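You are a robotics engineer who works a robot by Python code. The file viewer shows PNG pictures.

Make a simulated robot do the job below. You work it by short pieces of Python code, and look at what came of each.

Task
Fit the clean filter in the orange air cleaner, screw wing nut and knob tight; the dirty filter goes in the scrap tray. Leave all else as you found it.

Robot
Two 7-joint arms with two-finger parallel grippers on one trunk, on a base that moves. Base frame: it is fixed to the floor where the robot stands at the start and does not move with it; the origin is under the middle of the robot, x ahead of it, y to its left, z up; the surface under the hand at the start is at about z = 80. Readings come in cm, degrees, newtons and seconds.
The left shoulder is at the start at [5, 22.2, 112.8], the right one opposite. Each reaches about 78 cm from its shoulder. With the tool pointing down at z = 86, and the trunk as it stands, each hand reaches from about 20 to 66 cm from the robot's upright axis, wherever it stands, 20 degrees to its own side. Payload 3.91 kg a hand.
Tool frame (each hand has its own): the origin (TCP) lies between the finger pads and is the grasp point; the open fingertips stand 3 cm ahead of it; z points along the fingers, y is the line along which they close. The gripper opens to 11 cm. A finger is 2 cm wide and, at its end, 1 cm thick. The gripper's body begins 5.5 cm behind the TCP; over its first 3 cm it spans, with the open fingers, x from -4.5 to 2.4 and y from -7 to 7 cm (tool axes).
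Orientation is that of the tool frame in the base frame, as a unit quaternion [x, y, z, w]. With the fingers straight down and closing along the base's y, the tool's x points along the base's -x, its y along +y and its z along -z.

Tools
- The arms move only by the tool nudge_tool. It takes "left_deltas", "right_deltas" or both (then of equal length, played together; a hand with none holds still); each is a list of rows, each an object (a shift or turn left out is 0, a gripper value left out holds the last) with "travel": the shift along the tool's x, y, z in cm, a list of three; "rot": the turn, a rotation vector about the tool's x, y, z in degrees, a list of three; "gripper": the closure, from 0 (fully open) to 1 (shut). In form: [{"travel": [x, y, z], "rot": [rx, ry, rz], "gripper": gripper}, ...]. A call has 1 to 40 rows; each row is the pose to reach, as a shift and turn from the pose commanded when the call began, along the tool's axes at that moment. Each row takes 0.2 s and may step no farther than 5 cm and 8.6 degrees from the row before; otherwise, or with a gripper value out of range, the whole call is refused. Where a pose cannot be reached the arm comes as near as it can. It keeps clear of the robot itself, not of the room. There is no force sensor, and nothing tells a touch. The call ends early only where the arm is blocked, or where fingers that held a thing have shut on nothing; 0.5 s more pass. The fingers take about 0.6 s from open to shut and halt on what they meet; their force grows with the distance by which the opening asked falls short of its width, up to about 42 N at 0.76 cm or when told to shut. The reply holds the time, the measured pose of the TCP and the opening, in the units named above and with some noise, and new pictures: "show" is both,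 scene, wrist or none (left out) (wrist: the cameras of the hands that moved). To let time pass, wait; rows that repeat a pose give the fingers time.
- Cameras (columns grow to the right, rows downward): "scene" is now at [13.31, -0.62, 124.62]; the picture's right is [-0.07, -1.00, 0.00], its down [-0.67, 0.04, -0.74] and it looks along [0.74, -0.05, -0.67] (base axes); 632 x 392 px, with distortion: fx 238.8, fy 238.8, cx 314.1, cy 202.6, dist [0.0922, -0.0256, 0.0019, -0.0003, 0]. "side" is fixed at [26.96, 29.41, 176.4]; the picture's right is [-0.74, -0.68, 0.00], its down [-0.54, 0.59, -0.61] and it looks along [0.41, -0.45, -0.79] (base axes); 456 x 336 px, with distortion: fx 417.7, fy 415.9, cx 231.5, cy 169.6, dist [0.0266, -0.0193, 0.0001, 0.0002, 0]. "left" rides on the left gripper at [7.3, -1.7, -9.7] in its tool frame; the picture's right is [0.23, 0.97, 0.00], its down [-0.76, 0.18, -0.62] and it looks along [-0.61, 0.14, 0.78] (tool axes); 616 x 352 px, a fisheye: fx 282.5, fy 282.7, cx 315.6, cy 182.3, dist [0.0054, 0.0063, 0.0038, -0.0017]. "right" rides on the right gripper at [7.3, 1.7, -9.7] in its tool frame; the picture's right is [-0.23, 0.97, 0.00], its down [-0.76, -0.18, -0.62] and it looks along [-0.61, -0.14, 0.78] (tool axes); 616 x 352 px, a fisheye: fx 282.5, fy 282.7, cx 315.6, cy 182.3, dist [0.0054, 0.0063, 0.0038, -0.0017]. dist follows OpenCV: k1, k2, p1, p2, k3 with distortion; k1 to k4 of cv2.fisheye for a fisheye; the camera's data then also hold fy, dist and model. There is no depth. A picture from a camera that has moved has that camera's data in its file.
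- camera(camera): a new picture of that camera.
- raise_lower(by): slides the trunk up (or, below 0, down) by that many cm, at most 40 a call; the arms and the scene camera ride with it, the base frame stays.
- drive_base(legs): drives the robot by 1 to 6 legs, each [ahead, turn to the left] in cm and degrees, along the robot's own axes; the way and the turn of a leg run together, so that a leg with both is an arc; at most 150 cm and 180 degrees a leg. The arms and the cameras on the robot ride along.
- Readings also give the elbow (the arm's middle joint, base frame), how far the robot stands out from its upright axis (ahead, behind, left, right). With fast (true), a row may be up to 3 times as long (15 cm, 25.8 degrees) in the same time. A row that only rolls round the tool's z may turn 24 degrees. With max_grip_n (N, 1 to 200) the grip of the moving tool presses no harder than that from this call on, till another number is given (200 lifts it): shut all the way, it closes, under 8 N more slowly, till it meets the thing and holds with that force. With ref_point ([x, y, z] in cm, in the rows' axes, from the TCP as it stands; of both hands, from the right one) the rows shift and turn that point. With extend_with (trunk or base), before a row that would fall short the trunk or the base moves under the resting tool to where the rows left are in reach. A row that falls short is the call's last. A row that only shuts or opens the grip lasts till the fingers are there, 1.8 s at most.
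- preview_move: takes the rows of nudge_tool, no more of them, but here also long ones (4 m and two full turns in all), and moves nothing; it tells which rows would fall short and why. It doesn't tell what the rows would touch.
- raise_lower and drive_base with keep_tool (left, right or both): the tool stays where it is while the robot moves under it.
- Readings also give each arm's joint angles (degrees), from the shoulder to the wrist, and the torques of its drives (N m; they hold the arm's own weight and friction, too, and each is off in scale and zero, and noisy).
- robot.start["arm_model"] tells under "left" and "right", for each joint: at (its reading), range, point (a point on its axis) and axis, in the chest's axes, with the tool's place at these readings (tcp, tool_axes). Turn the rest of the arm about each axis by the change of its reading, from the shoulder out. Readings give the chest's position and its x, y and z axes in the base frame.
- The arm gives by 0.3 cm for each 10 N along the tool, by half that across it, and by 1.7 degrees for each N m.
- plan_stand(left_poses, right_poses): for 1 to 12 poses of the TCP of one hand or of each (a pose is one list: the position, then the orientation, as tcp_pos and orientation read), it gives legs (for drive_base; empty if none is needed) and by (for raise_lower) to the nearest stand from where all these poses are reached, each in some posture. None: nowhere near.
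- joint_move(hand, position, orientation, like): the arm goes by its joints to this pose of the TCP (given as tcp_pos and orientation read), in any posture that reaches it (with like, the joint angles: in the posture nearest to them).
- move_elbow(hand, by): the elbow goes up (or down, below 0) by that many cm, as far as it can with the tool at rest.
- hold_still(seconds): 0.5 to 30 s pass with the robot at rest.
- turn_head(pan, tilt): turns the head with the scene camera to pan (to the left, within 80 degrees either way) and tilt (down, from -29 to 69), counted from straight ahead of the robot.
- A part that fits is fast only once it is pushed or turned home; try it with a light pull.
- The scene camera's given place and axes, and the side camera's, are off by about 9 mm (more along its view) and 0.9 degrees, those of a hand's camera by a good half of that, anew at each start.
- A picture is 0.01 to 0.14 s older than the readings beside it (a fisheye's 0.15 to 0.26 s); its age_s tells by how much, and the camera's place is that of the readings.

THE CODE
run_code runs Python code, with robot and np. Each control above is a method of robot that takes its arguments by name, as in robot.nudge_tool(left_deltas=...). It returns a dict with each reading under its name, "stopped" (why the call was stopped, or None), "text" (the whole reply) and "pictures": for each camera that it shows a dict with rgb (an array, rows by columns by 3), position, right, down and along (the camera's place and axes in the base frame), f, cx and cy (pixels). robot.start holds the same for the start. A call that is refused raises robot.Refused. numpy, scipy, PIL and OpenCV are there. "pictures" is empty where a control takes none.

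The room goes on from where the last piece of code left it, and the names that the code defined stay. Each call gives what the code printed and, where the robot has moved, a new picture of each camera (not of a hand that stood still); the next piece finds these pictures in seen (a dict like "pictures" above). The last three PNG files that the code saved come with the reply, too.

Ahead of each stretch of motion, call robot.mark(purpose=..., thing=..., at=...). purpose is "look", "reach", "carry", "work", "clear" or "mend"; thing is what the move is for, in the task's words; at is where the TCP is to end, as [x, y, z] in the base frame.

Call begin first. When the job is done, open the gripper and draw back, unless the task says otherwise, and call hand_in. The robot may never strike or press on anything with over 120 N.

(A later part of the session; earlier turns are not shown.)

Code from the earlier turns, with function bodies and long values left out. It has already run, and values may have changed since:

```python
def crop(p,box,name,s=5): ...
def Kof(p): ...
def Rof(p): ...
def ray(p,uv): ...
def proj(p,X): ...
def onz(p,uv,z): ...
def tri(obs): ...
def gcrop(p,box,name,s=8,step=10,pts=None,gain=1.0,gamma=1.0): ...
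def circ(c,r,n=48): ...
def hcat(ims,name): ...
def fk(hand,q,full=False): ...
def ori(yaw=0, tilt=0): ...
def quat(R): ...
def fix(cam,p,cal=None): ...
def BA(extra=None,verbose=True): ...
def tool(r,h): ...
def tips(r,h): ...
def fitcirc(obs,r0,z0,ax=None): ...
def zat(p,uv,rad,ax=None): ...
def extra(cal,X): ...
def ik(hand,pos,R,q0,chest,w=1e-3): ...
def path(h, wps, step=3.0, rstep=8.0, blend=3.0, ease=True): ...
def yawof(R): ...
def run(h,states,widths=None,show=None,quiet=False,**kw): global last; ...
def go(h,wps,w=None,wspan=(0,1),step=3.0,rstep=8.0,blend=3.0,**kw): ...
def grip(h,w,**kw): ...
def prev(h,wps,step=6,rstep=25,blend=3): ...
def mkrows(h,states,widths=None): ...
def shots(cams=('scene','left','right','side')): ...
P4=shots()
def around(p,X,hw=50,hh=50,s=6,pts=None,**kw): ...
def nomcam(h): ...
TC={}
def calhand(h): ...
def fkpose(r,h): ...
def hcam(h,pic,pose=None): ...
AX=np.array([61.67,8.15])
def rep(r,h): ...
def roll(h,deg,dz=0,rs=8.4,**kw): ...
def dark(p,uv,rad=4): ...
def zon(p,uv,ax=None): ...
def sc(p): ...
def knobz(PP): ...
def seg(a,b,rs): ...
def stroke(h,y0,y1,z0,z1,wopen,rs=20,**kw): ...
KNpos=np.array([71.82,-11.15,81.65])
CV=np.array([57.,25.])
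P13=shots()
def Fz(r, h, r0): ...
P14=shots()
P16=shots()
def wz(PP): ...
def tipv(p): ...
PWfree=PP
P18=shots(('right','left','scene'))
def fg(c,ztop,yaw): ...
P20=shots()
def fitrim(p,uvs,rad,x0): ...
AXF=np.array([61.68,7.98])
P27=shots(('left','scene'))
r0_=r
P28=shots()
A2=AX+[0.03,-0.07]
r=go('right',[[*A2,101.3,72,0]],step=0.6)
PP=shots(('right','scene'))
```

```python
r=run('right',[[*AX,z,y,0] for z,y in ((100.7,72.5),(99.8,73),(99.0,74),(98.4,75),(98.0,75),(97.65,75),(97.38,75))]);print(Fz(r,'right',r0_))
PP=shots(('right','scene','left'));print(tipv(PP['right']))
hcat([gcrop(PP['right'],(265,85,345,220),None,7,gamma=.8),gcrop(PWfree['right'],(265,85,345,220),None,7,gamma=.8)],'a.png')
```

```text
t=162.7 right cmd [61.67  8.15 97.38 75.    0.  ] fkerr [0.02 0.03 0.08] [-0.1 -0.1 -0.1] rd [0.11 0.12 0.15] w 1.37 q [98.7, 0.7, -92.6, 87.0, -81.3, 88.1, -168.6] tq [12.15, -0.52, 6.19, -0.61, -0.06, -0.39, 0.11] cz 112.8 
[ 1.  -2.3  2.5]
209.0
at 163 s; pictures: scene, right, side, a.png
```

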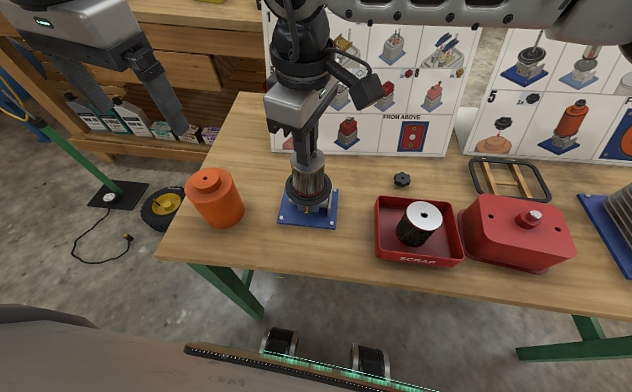

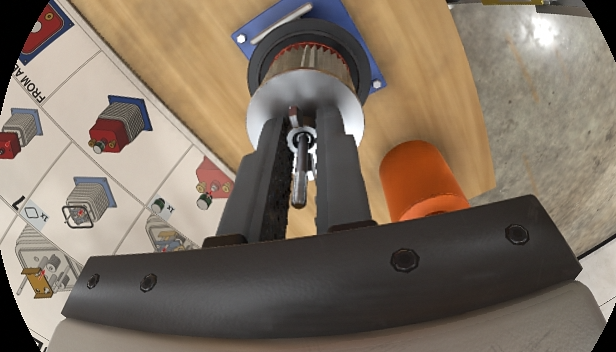

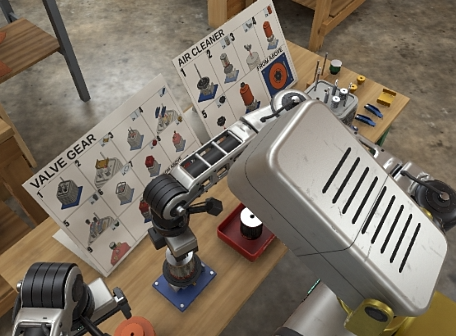

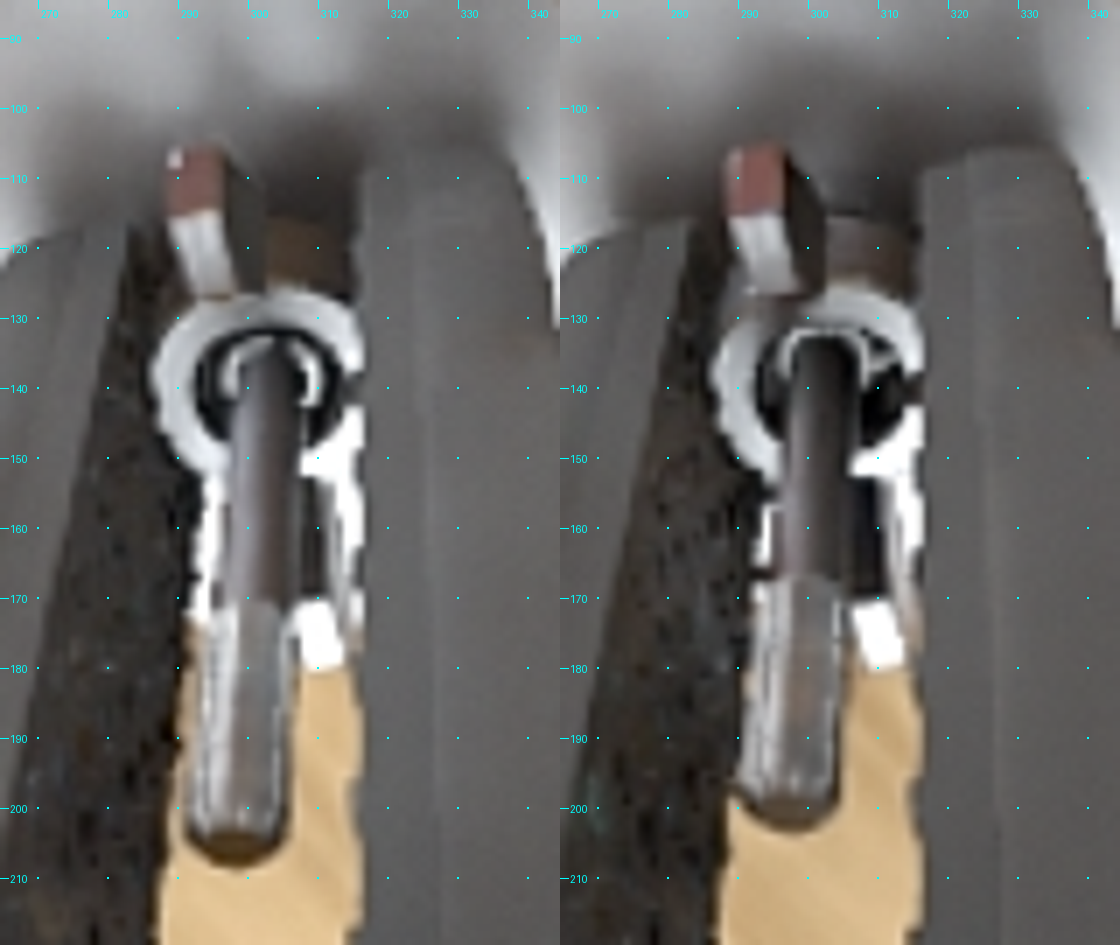

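```python
robot.mark(purpose='work',thing='wing nut: screw tight',at=[*AX,97.3])
r=run('right',seg([*AX,97.33,75,0],[*AX,97.22,-285,0],18))
PP=shots(('right','scene','left'));print(tipv(PP['right']))
ims=[gcrop(PP['right'],(265,85,345,220),None,7,gamma=.8),gcrop(P16['right'],(265,85,345,220),None,7,gamma=.8)]
hcat(ims,'a.png')
hcat([gcrop(PP['left'],(45,100,120,175),None,8,gamma=.8),gcrop(P16['left'],(45,100,120,175),None,8,gamma=.8)],'b.png')
```

```text
t=167.3 right cmd [  61.67    8.15   97.22 -285.      0.  ] fkerr [ 0.08 -0.06  0.2 ] [-0.1  0.   0.5] rd [0.11 0.1  0.26] w 1.37 q [130.5, -11.3, -128.3, 87.0, -37.9, 57.6, 172.3] tq [10.33, 2.33, 3.87, -1.83, 0.27, -0.39, 0.26] cz 112.79 
211.0
at 167 s; pictures: scene, side, a.png, b.png
```

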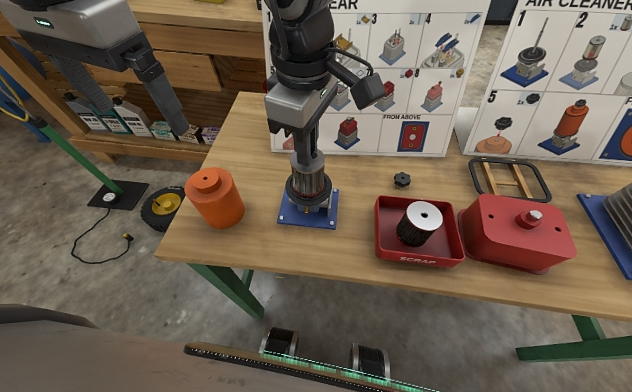

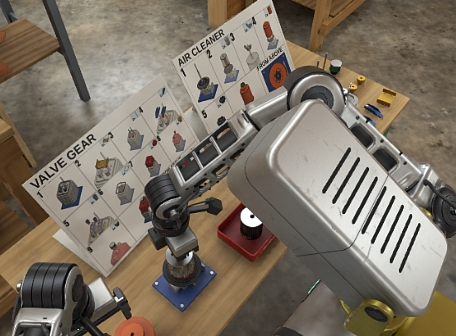

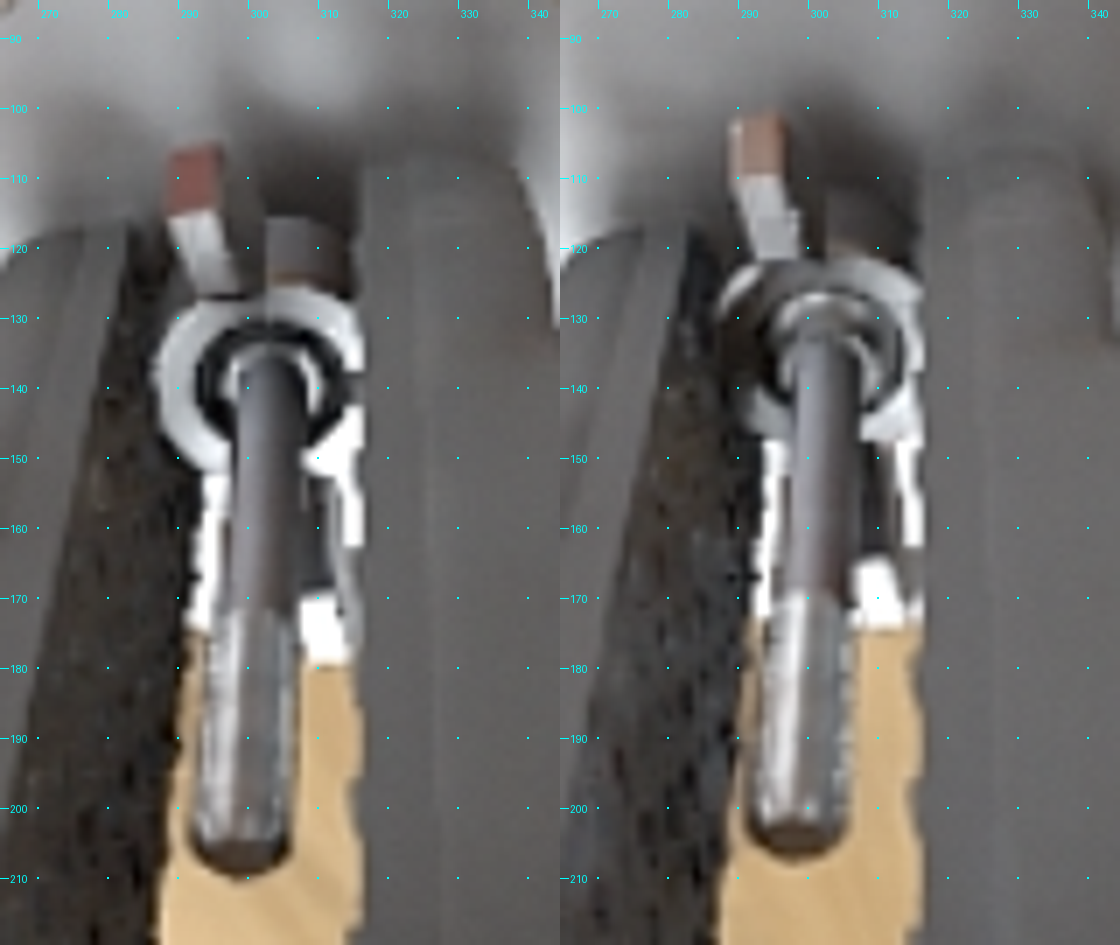

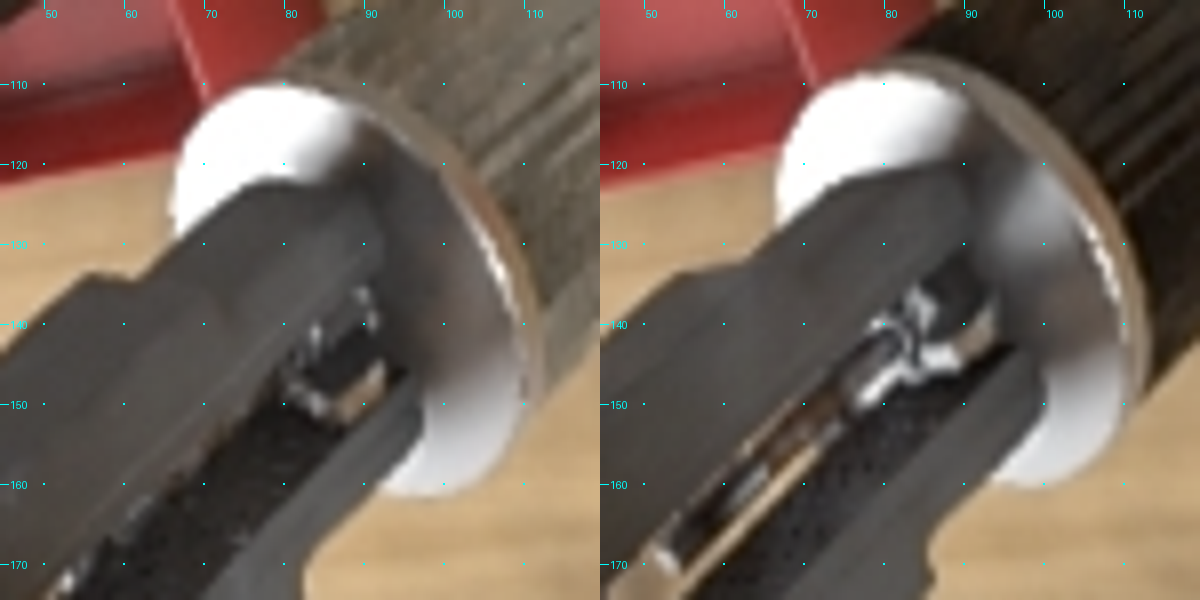

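```python
r=stroke('right',77,-283,97.38,97.26,4.4,rs=22)
PP=shots(('right',));print(tipv(PP['right']));ims=[gcrop(PP['right'],(265,85,345,220),None,7,gamma=.8)]
if r['right_joint torques'][6]<0.35:
    r=stroke('right',77,-193,97.38,97.29,4.4,rs=20)
    PP=shots(('right',));print(tipv(PP['right']));ims+=[gcrop(PP['right'],(265,85,345,220),None,7,gamma=.8)]
hcat(ims,'a.png')
```

```text
t=175.8 right cmd [  61.67    8.15   97.26 -283.      0.  ] fkerr [-0.06 -0.15  0.21] [-0.1  0.   0.1] rd [-0.09 -0.05  0.3 ] w 1.37 q [130.2, -10.7, -127.6, 87.5, -39.0, 57.9, 171.5] tq [10.18, 2.26, 4.4, -1.5, 0.6, 0.15, 0.27] cz 112.57 
212.8
t=184.2 right cmd [  61.67    8.15   97.29 -193.      0.  ] fkerr [-0.03 -0.14  0.21] [-0.1  0.   0. ] rd [-0.01  0.01  0.17] w 1.37 q [117.8, -3.4, -113.6, 87.4, -58.9, 69.1, 92.3] tq [11.33, 1.94, 4.61, -1.53, 0.03, -0.05, 0.17] cz 112.59 
215.1
at 184 s; pictures: scene, right, side, a.png
```

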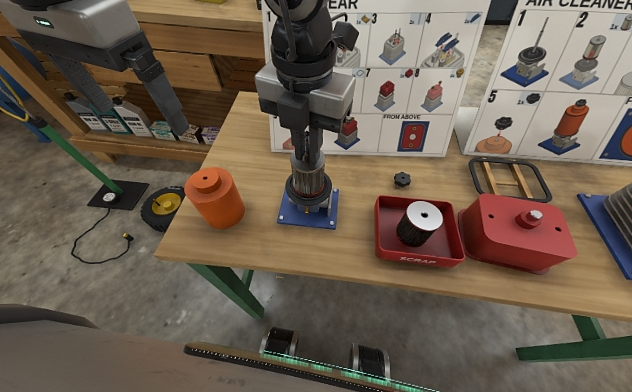

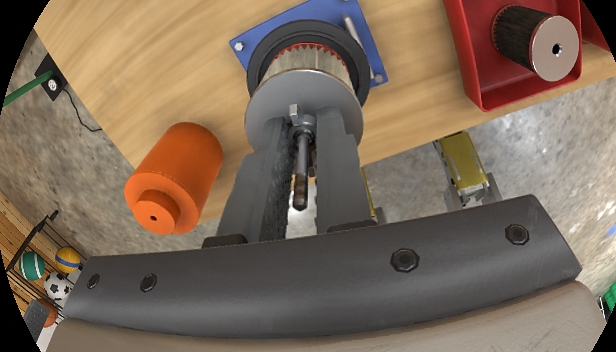

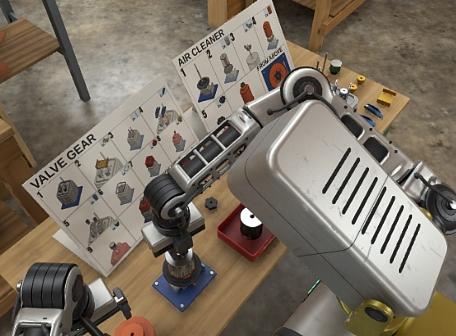

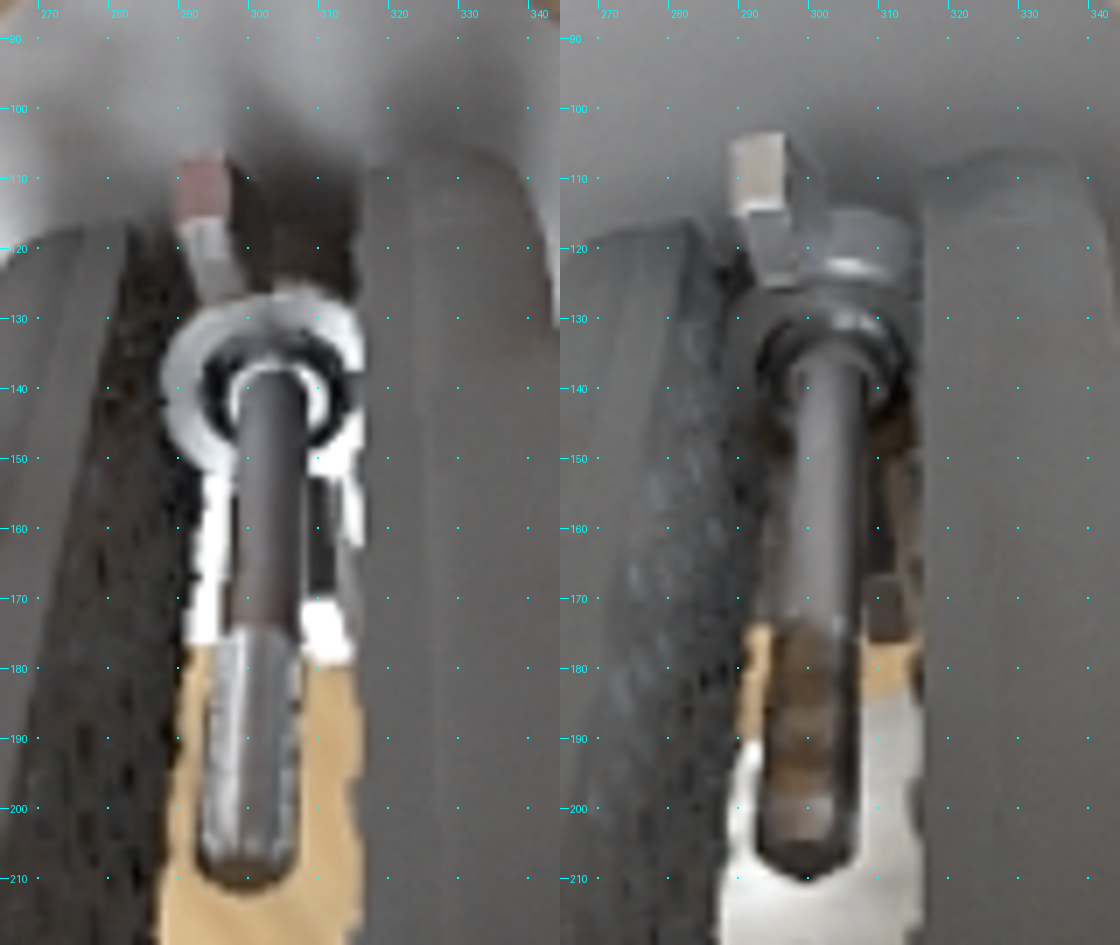

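```python
ims=[]
for i in range(2):
    r=roll('right',-45,dz=-0.01,rs=12)
    PP=shots(('right',));ims+=[gcrop(PP['right'],(265,85,345,220),None,7,gamma=.8)]
    if r['right_joint torques'][6]>0.33: break
hcat(ims,'a.png')
```

```text
t=185.5 right cmd [  61.67    8.15   97.28 -238.      0.  ] fkerr [-0.02 -0.03  0.17] [-0.   0.   0.1] rd [0.01 0.06 0.18] w 1.37 q [123.5, -6.5, -120.1, 87.2, -50.4, 63.6, 133.0] tq [10.32, 1.9, 4.34, -1.78, 0.09, -0.48, 0.18] cz 112.6 
t=186.8 right cmd [  61.67    8.15   97.27 -283.      0.  ] fkerr [ 0.02 -0.    0.18] [-0.   0.1  0.2] rd [-0.11  0.13  0.28] w 1.37 q [129.3, -10.4, -126.8, 87.0, -40.2, 58.6, 172.0] tq [10.38, 2.59, 4.26, -2.35, 0.16, -0.43, 0.22] cz 112.6
at 187 s; pictures: scene, right, side, a.png
```

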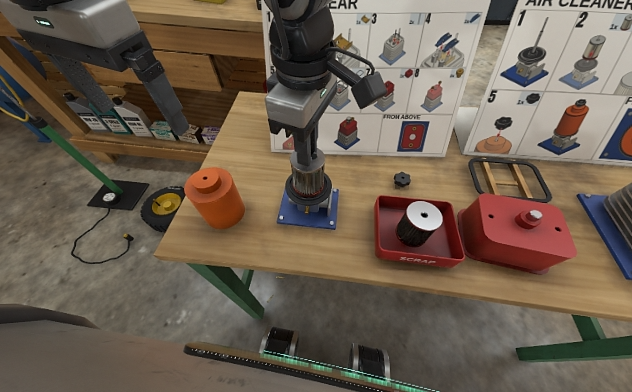

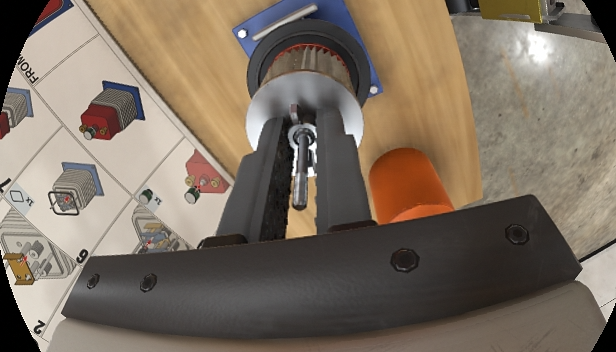

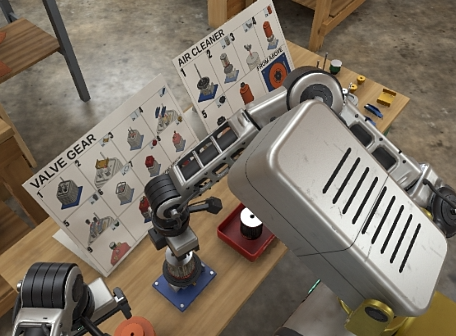

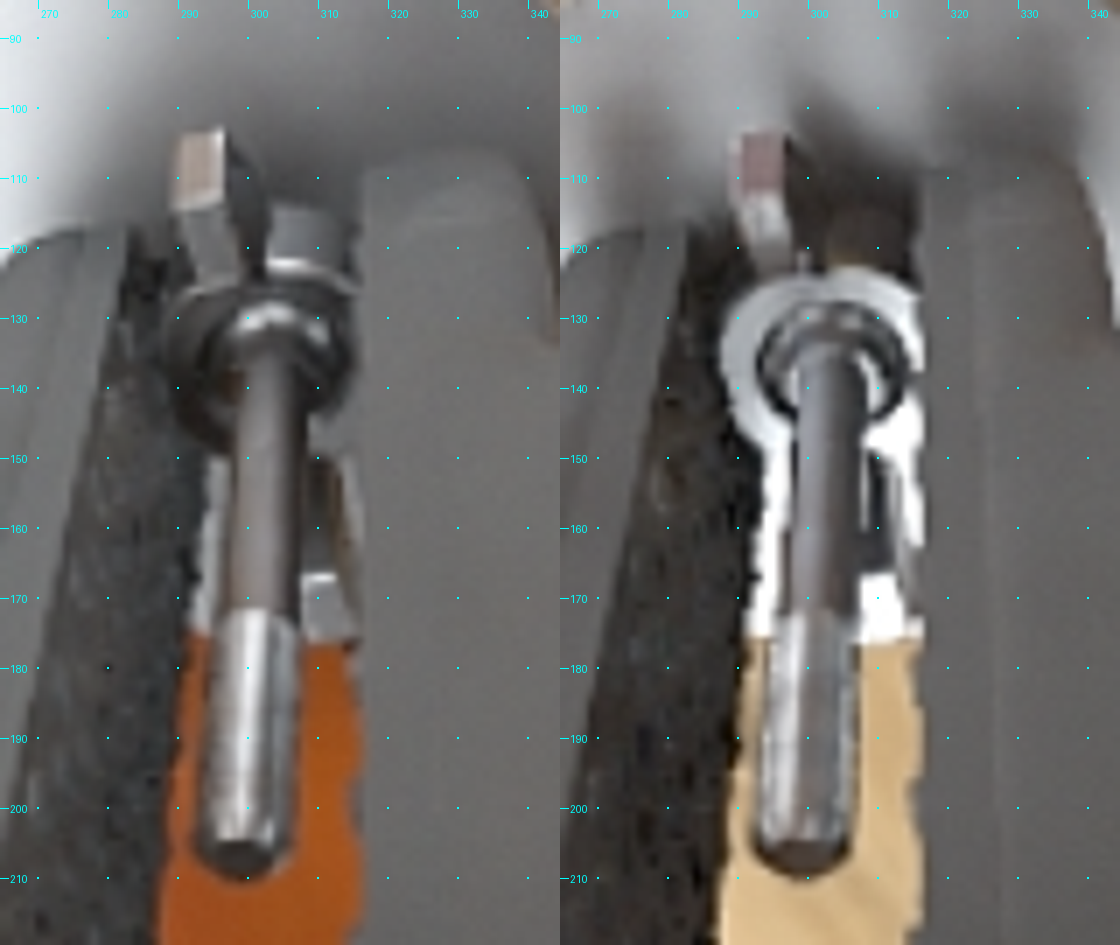

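```python
r=stroke('right',77,32,97.38,97.33,4.4,rs=12)
PP=shots(('right',));ims=[gcrop(PP['right'],(265,85,345,220),None,7,gamma=.8)]
if r['right_joint torques'][6]<0.29:
    r=roll('right',-45,dz=-0.01,rs=12)
    PP=shots(('right',));ims+=[gcrop(PP['right'],(265,85,345,220),None,7,gamma=.8)]
hcat(ims,'a.png')
```

```text
t=192.8 right cmd [61.67  8.15 97.33 32.    0.  ] fkerr [-0.02 -0.1   0.21] [-0.2 -0.3  0.7] rd [-0.05 -0.05  0.2 ] w 1.46 q [100.7, 0.8, -94.6, 87.4, -79.4, 86.3, -126.5] tq [11.5, -0.49, 6.48, 0.93, 0.55, -0.26, 0.46] cz 112.54
at 193 s; pictures: scene, right, side, a.png
```

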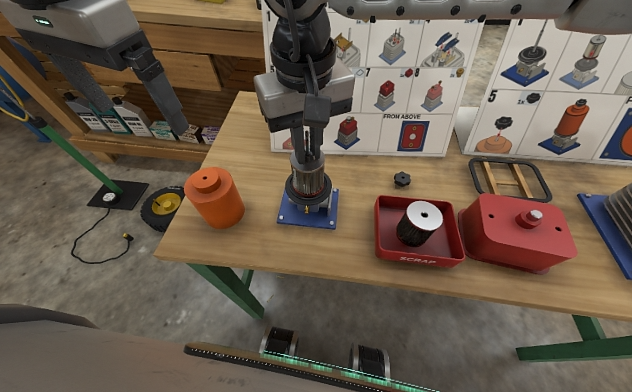

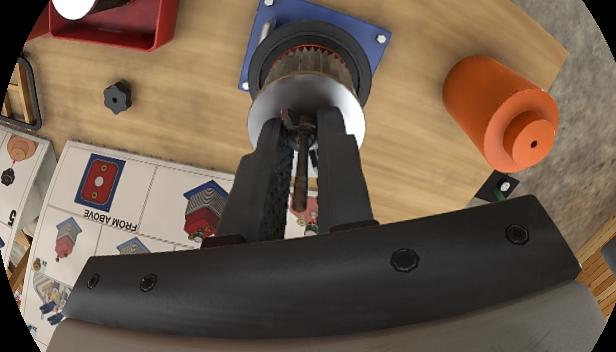

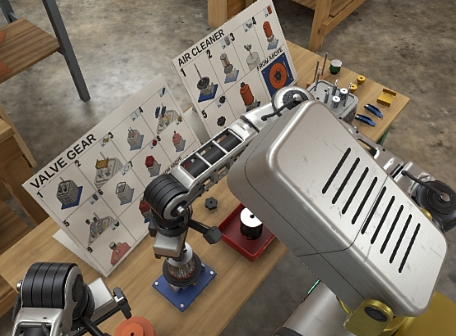

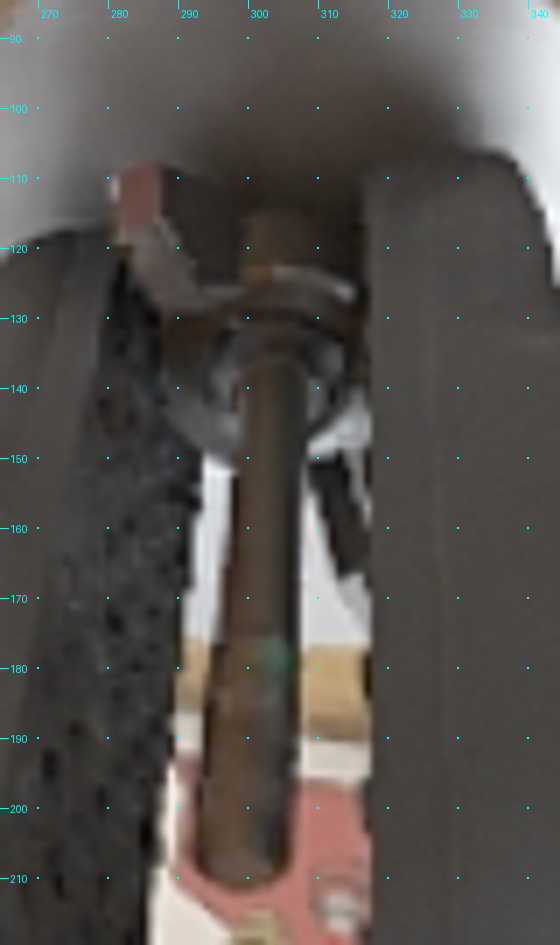

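```python
def wang(uv,z=1.65):
    a=onz(TC['right'],uv,z)[:2]-np.array([-0.04,-0.05]);return round(-np.degrees(np.arctan2(a[1],a[0])),1),round(np.hypot(*a),2)
print(wang((293,112.5)),wang((284.5,117.5)))
Pa=PP
r=roll('right',-18,rs=4)
PP=shots()
hcat([gcrop(Pa['right'],(265,95,345,190),None,8,gamma=.6),gcrop(PP['right'],(265,95,345,190),None,8,gamma=.6)],'a.png')
hcat([gcrop(PP['left'],(45,100,120,175),None,8,gamma=.8),gcrop(PP['scene'],(285,125,330,180),None,11,gamma=.8)],'b.png')
```

```text
(np.float64(-0.3), np.float64(1.66)) (np.float64(14.2), np.float64(1.57))
t=194.2 right cmd [61.67  8.15 97.33 14.    0.  ] fkerr [-0.04 -0.12  0.19] [-0.  -0.1  1.2] rd [-0.06 -0.06  0.19] w 1.47 q [101.2, 0.9, -95.2, 87.5, -78.7, 85.6, -109.2] tq [12.23, -0.06, 5.86, -0.23, 0.07, -0.5, 0.58] cz 112.53
at 194 s; pictures: scene, right, side, a.png, b.png
```

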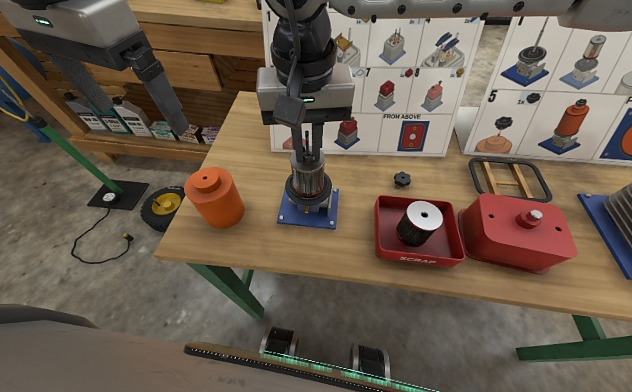

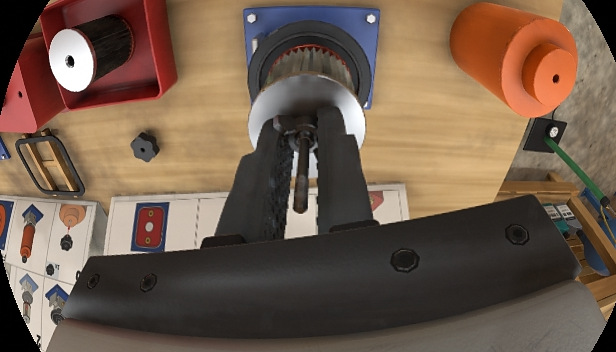

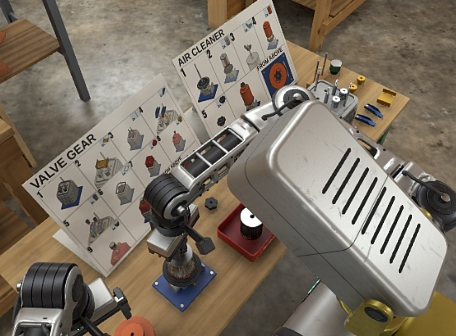

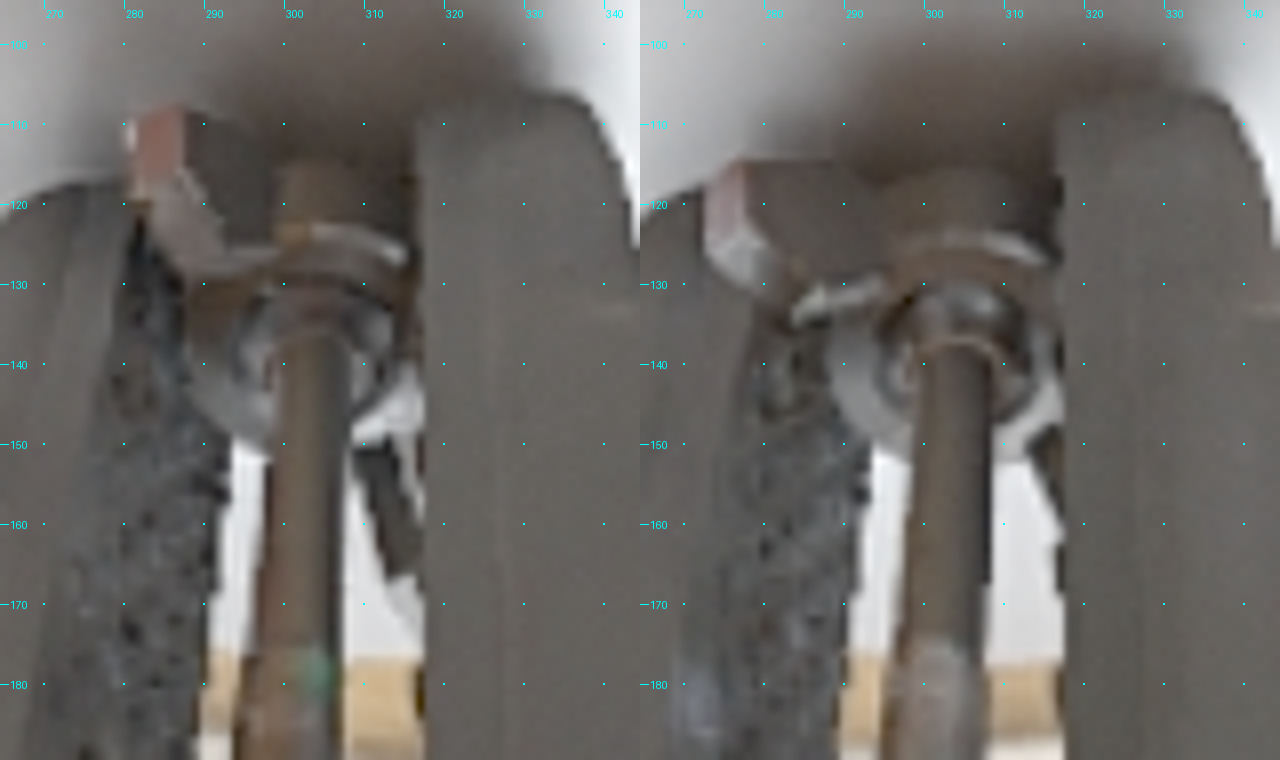

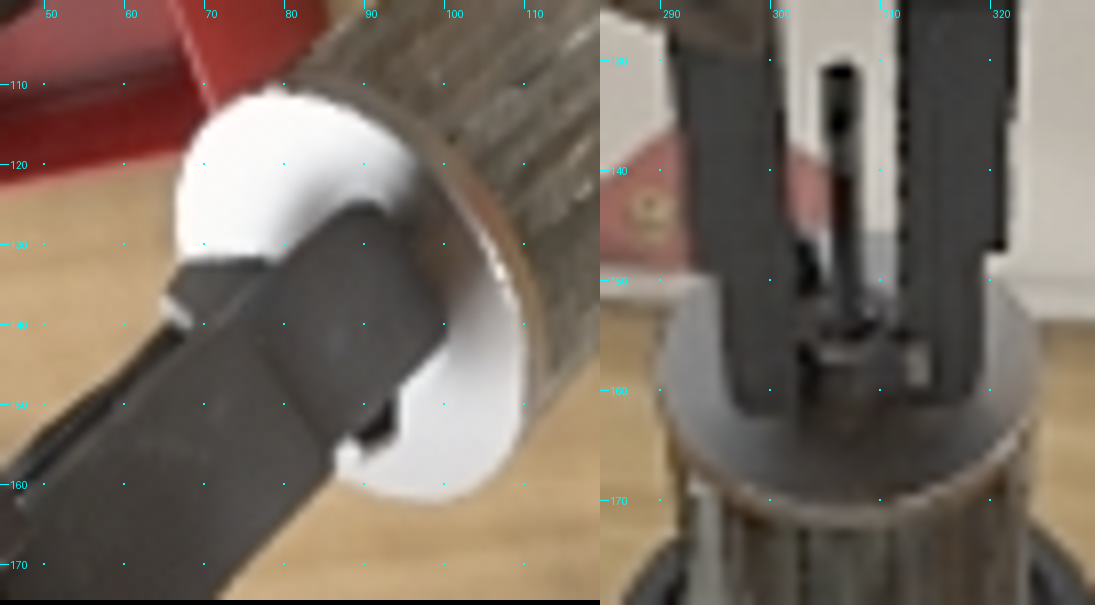

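```python
print(wang((275.5,123.5)))
robot.mark(purpose='clear',thing='wing nut',at=[*AX,105])
r=grip('right',4.6)
robot.mark(purpose='reach',thing='knob',at=[*KNpos[:2],83.1])
r=go('right',[[*AX,106.5,14,0],[70.5,-8.5,103,7,0],[*KNpos[:2],93,5,0],[*KNpos[:2],86,5,0]],w=5.5,step=3.2,blend=3)
P29=shots();r29=r
cl=hcam('left',P29['left'],fkpose(r,'left'))
hcat([gcrop(P29['left'],(45,100,120,175),None,9,gamma=.8),gcrop(P14['left'],(45,100,120,175),None,9,gamma=.8)],'a.png')
hcat([gcrop(P29['scene'],(280,125,335,210),None,11,gamma=.8),gcrop(P14['scene'],(280,125,335,210),None,11,gamma=.8)],'b.png')
hcat([gcrop(P29['right'],(255,65,355,165),None,7,gamma=.6),gcrop(P4['right'],(255,65,355,165),None,7,gamma=.6)],'c.png')
```

```text
(np.float64(31.5), np.float64(1.57))
t=194.7 right cmd [61.67  8.15 97.33 14.    0.  ] fkerr [-0.01 -0.07  0.2 ] [-0.  -0.3  0.4] rd [-0.02 -0.01  0.17] w 4.56 q [101.3, 0.8, -95.3, 87.4, -78.7, 85.5, -108.4] tq [12.42, -0.27, 6.38, -0.42, -0.08, -0.19, 0.19] cz 112.53 
t=198.1 right cmd [ 71.82 -11.15  86.     5.     0.  ] fkerr [-0.25 -0.13 -0.07] [-0.1 -0.   0.3] rd [-0.34 -0.02 -0.02] w 5.49 q [88.3, 28.2, -102.3, 87.0, -90.9, 76.9, -125.9] tq [14.89, -0.03, 6.8, 0.02, -0.22, -0.02, 0.08] cz 112.88
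at 198 s; pictures: scene, right, side, a.png, b.png, c.png
```

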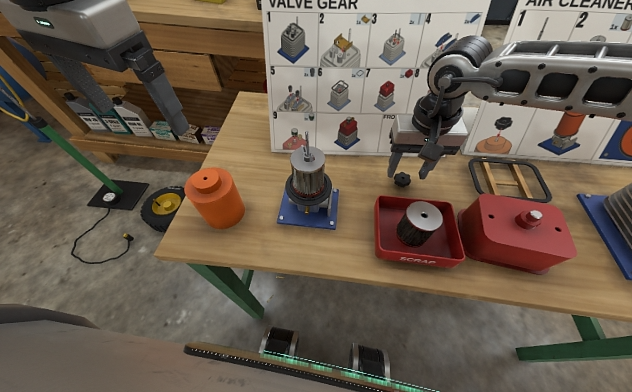

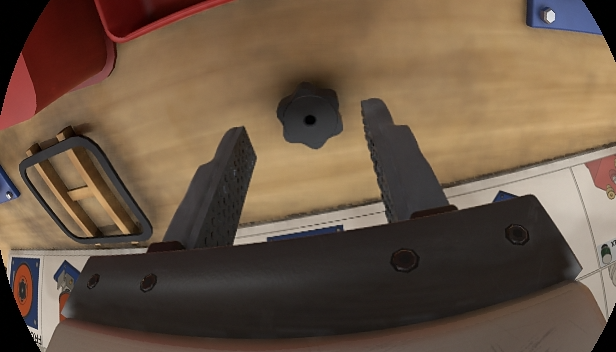

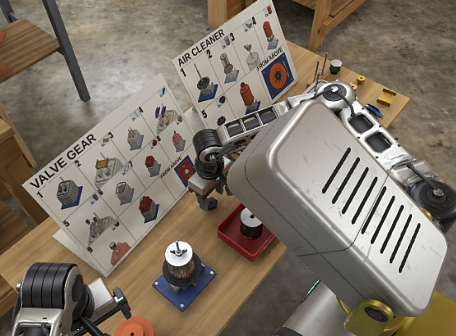

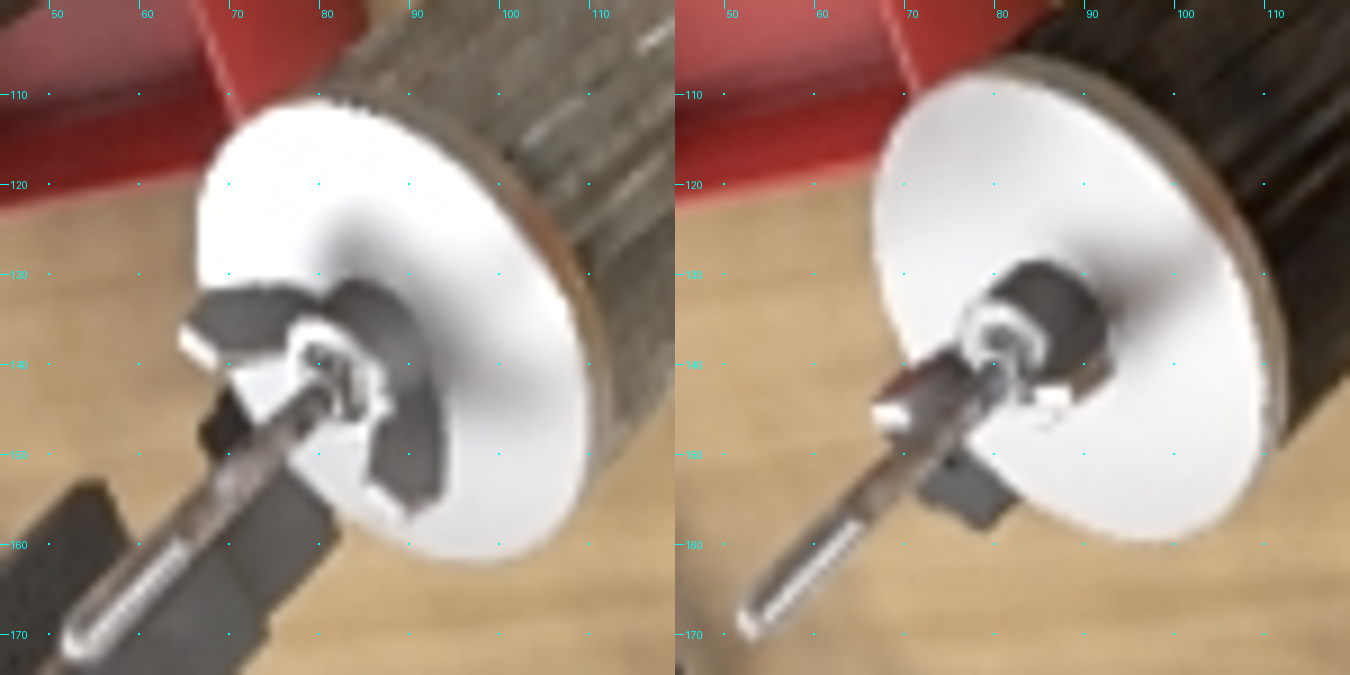

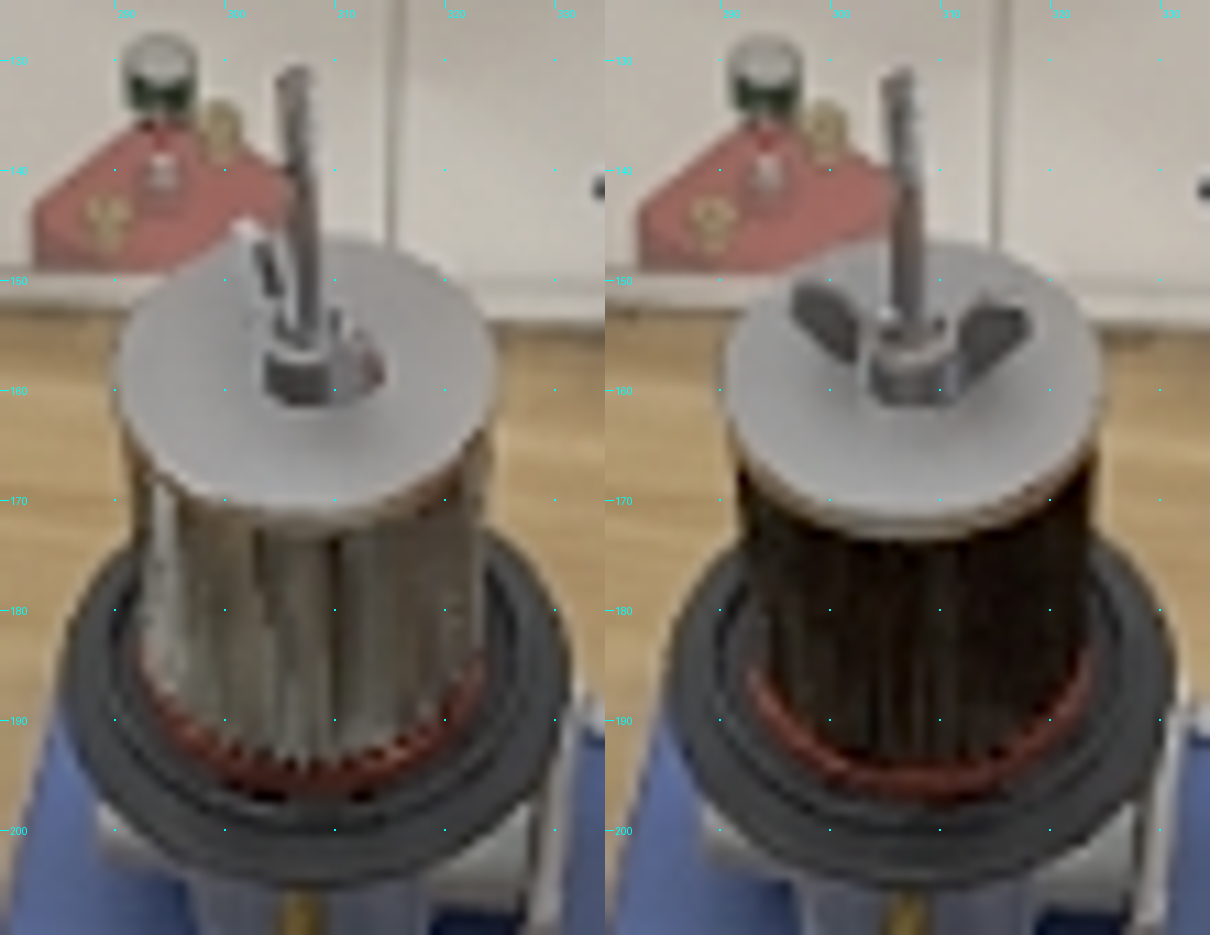

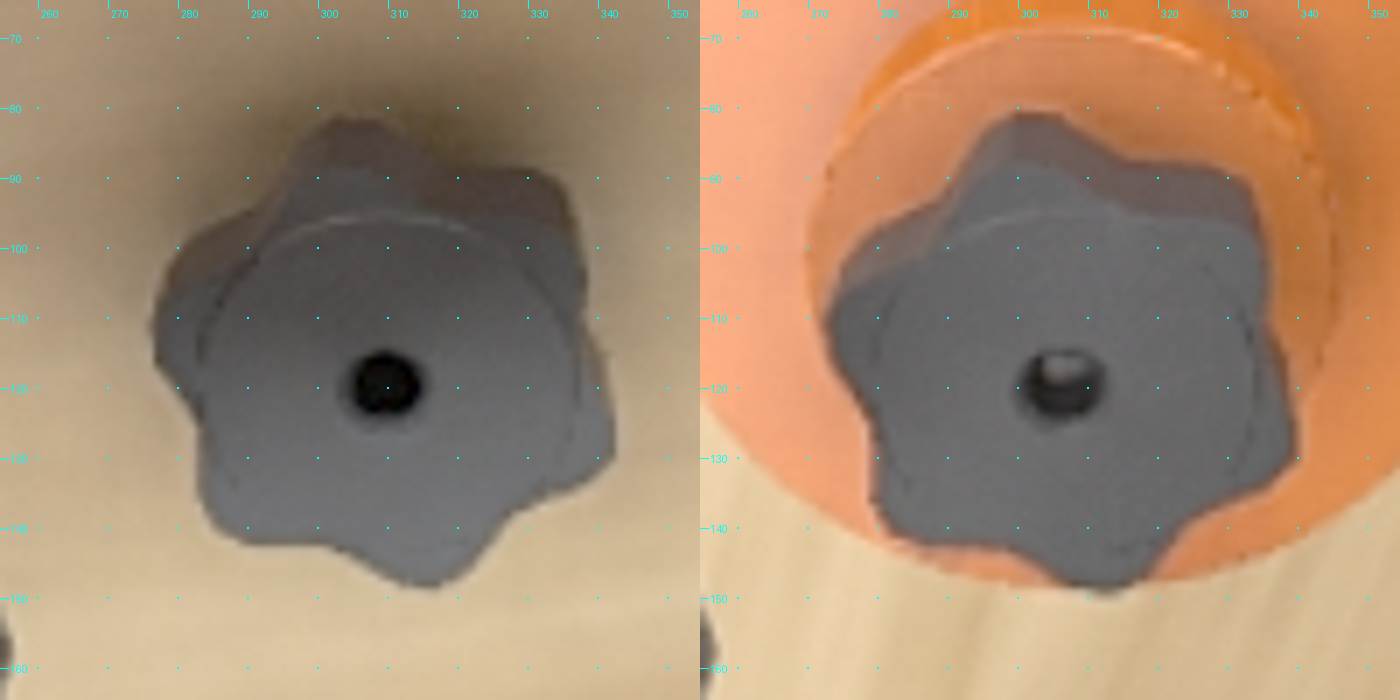

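```python
robot.mark(purpose='reach',thing='orange cover',at=[*CV,88.9])
r=go('left',[[*CV,98,-35,0],[*CV,88.9,-35,0]],step=2.6,blend=3)
PP=shots(('left','scene'));print(dark(PP['left'],(318,216),10),dark(P13['left'],(318,216),10))
hcat([gcrop(PP['left'],(210,30,430,270),None,3,20,gamma=.7),gcrop(P13['left'],(210,30,430,270),None,3,20,gamma=.7)],'a.png')
```

```text
t=200.1 left cmd [ 57.   25.   88.9 -35.    0. ] fkerr [-0.08  0.05 -0.12] [0.1 0.  0.1] rd [-0.13  0.12 -0.13] w 10.97 q [98.8, 65.9, -111.0, 127.8, 84.8, -77.7, 26.6] tq [11.29, -1.6, 6.33, 0.6, -0.13, -0.13, -0.15] cz 112.77 
[322.04 216.63] [318.73 215.61]
at 200 s; pictures: scene, left, side, a.png
```

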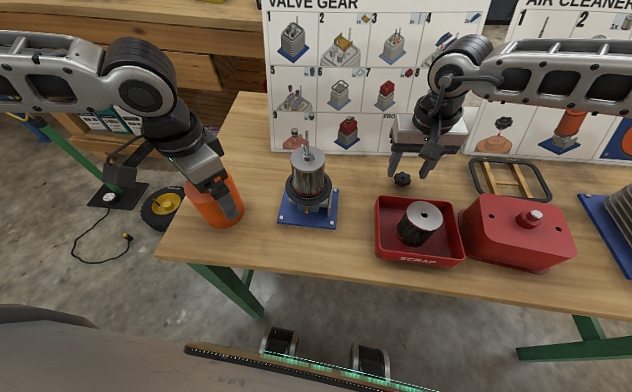

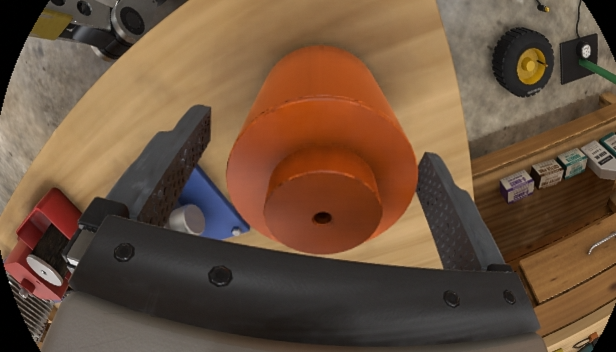

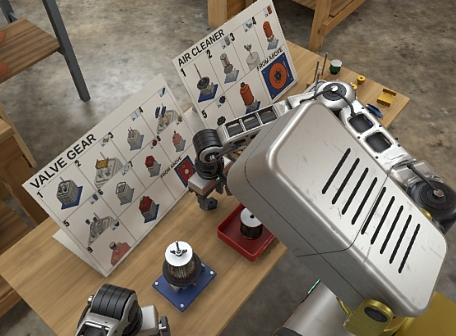

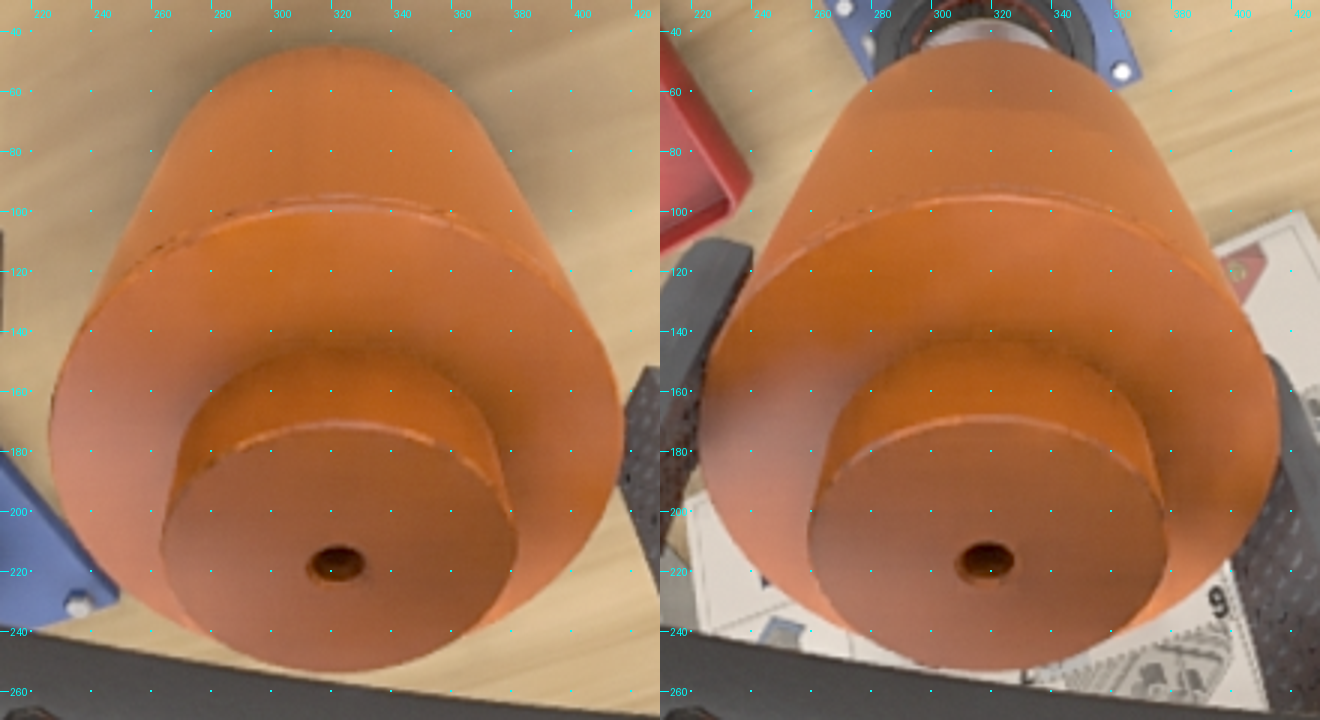

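```python
CV2=CV+[0.12,0.05]
r=run('left',[[*CV2,88.9,-35,0]]*2,[9.0,0],max_grip_n=30)
assert 7.7<r['left_grip_width']<8.2
AXC=np.array([61.61,8.03])
robot.mark(purpose='carry',thing='orange cover: back over the filter',at=[*AXC,96.4])
r=go('left',[[*CV2,109,-35,0],[59.3,16.5,111.8,-35,0],[*AXC,111.0,-35,0]],step=3,blend=4)
P30=shots();r30=r;print(dark(P30['left'],(318,216),10))
hcat([gcrop(P30['scene'],(255,0,355,180),None,6,gamma=.8),gcrop(P13['scene'],(255,0,355,180),None,6,gamma=.8)],'a.png')
hcat([gcrop(P30['left'],(210,0,430,270),None,3,20,gamma=.7),gcrop(P13['left'],(210,0,430,270),None,3,20,gamma=.7)],'b.png')
```

```text
t=201.9 left cmd [ 57.12  25.05  88.9  -35.     0.  ] fkerr [ 0.02  0.04 -0.01] [0.  0.1 0.2] rd [-0.06  0.06 -0.02] w 7.94 q [98.8, 65.8, -110.7, 127.3, 85.2, -77.8, 26.2] tq [11.13, -1.98, 6.23, 0.58, -0.19, -0.13, -0.1] cz 112.76 
t=205.3 left cmd [ 61.61   8.03 111.   -35.     0.  ] fkerr [ 0.15 -0.12 -0.01] [0.1 0.  0.2] rd [ 0.09 -0.03  0.18] w 7.94 q [120.3, 28.1, -93.8, 100.7, 118.2, -95.5, 37.9] tq [15.08, -0.5, 6.73, -1.58, -0.18, -0.09, -0.18] cz 112.8 
[318.92 216.88]
at 205 s; pictures: scene, left, side, a.png, b.png
```

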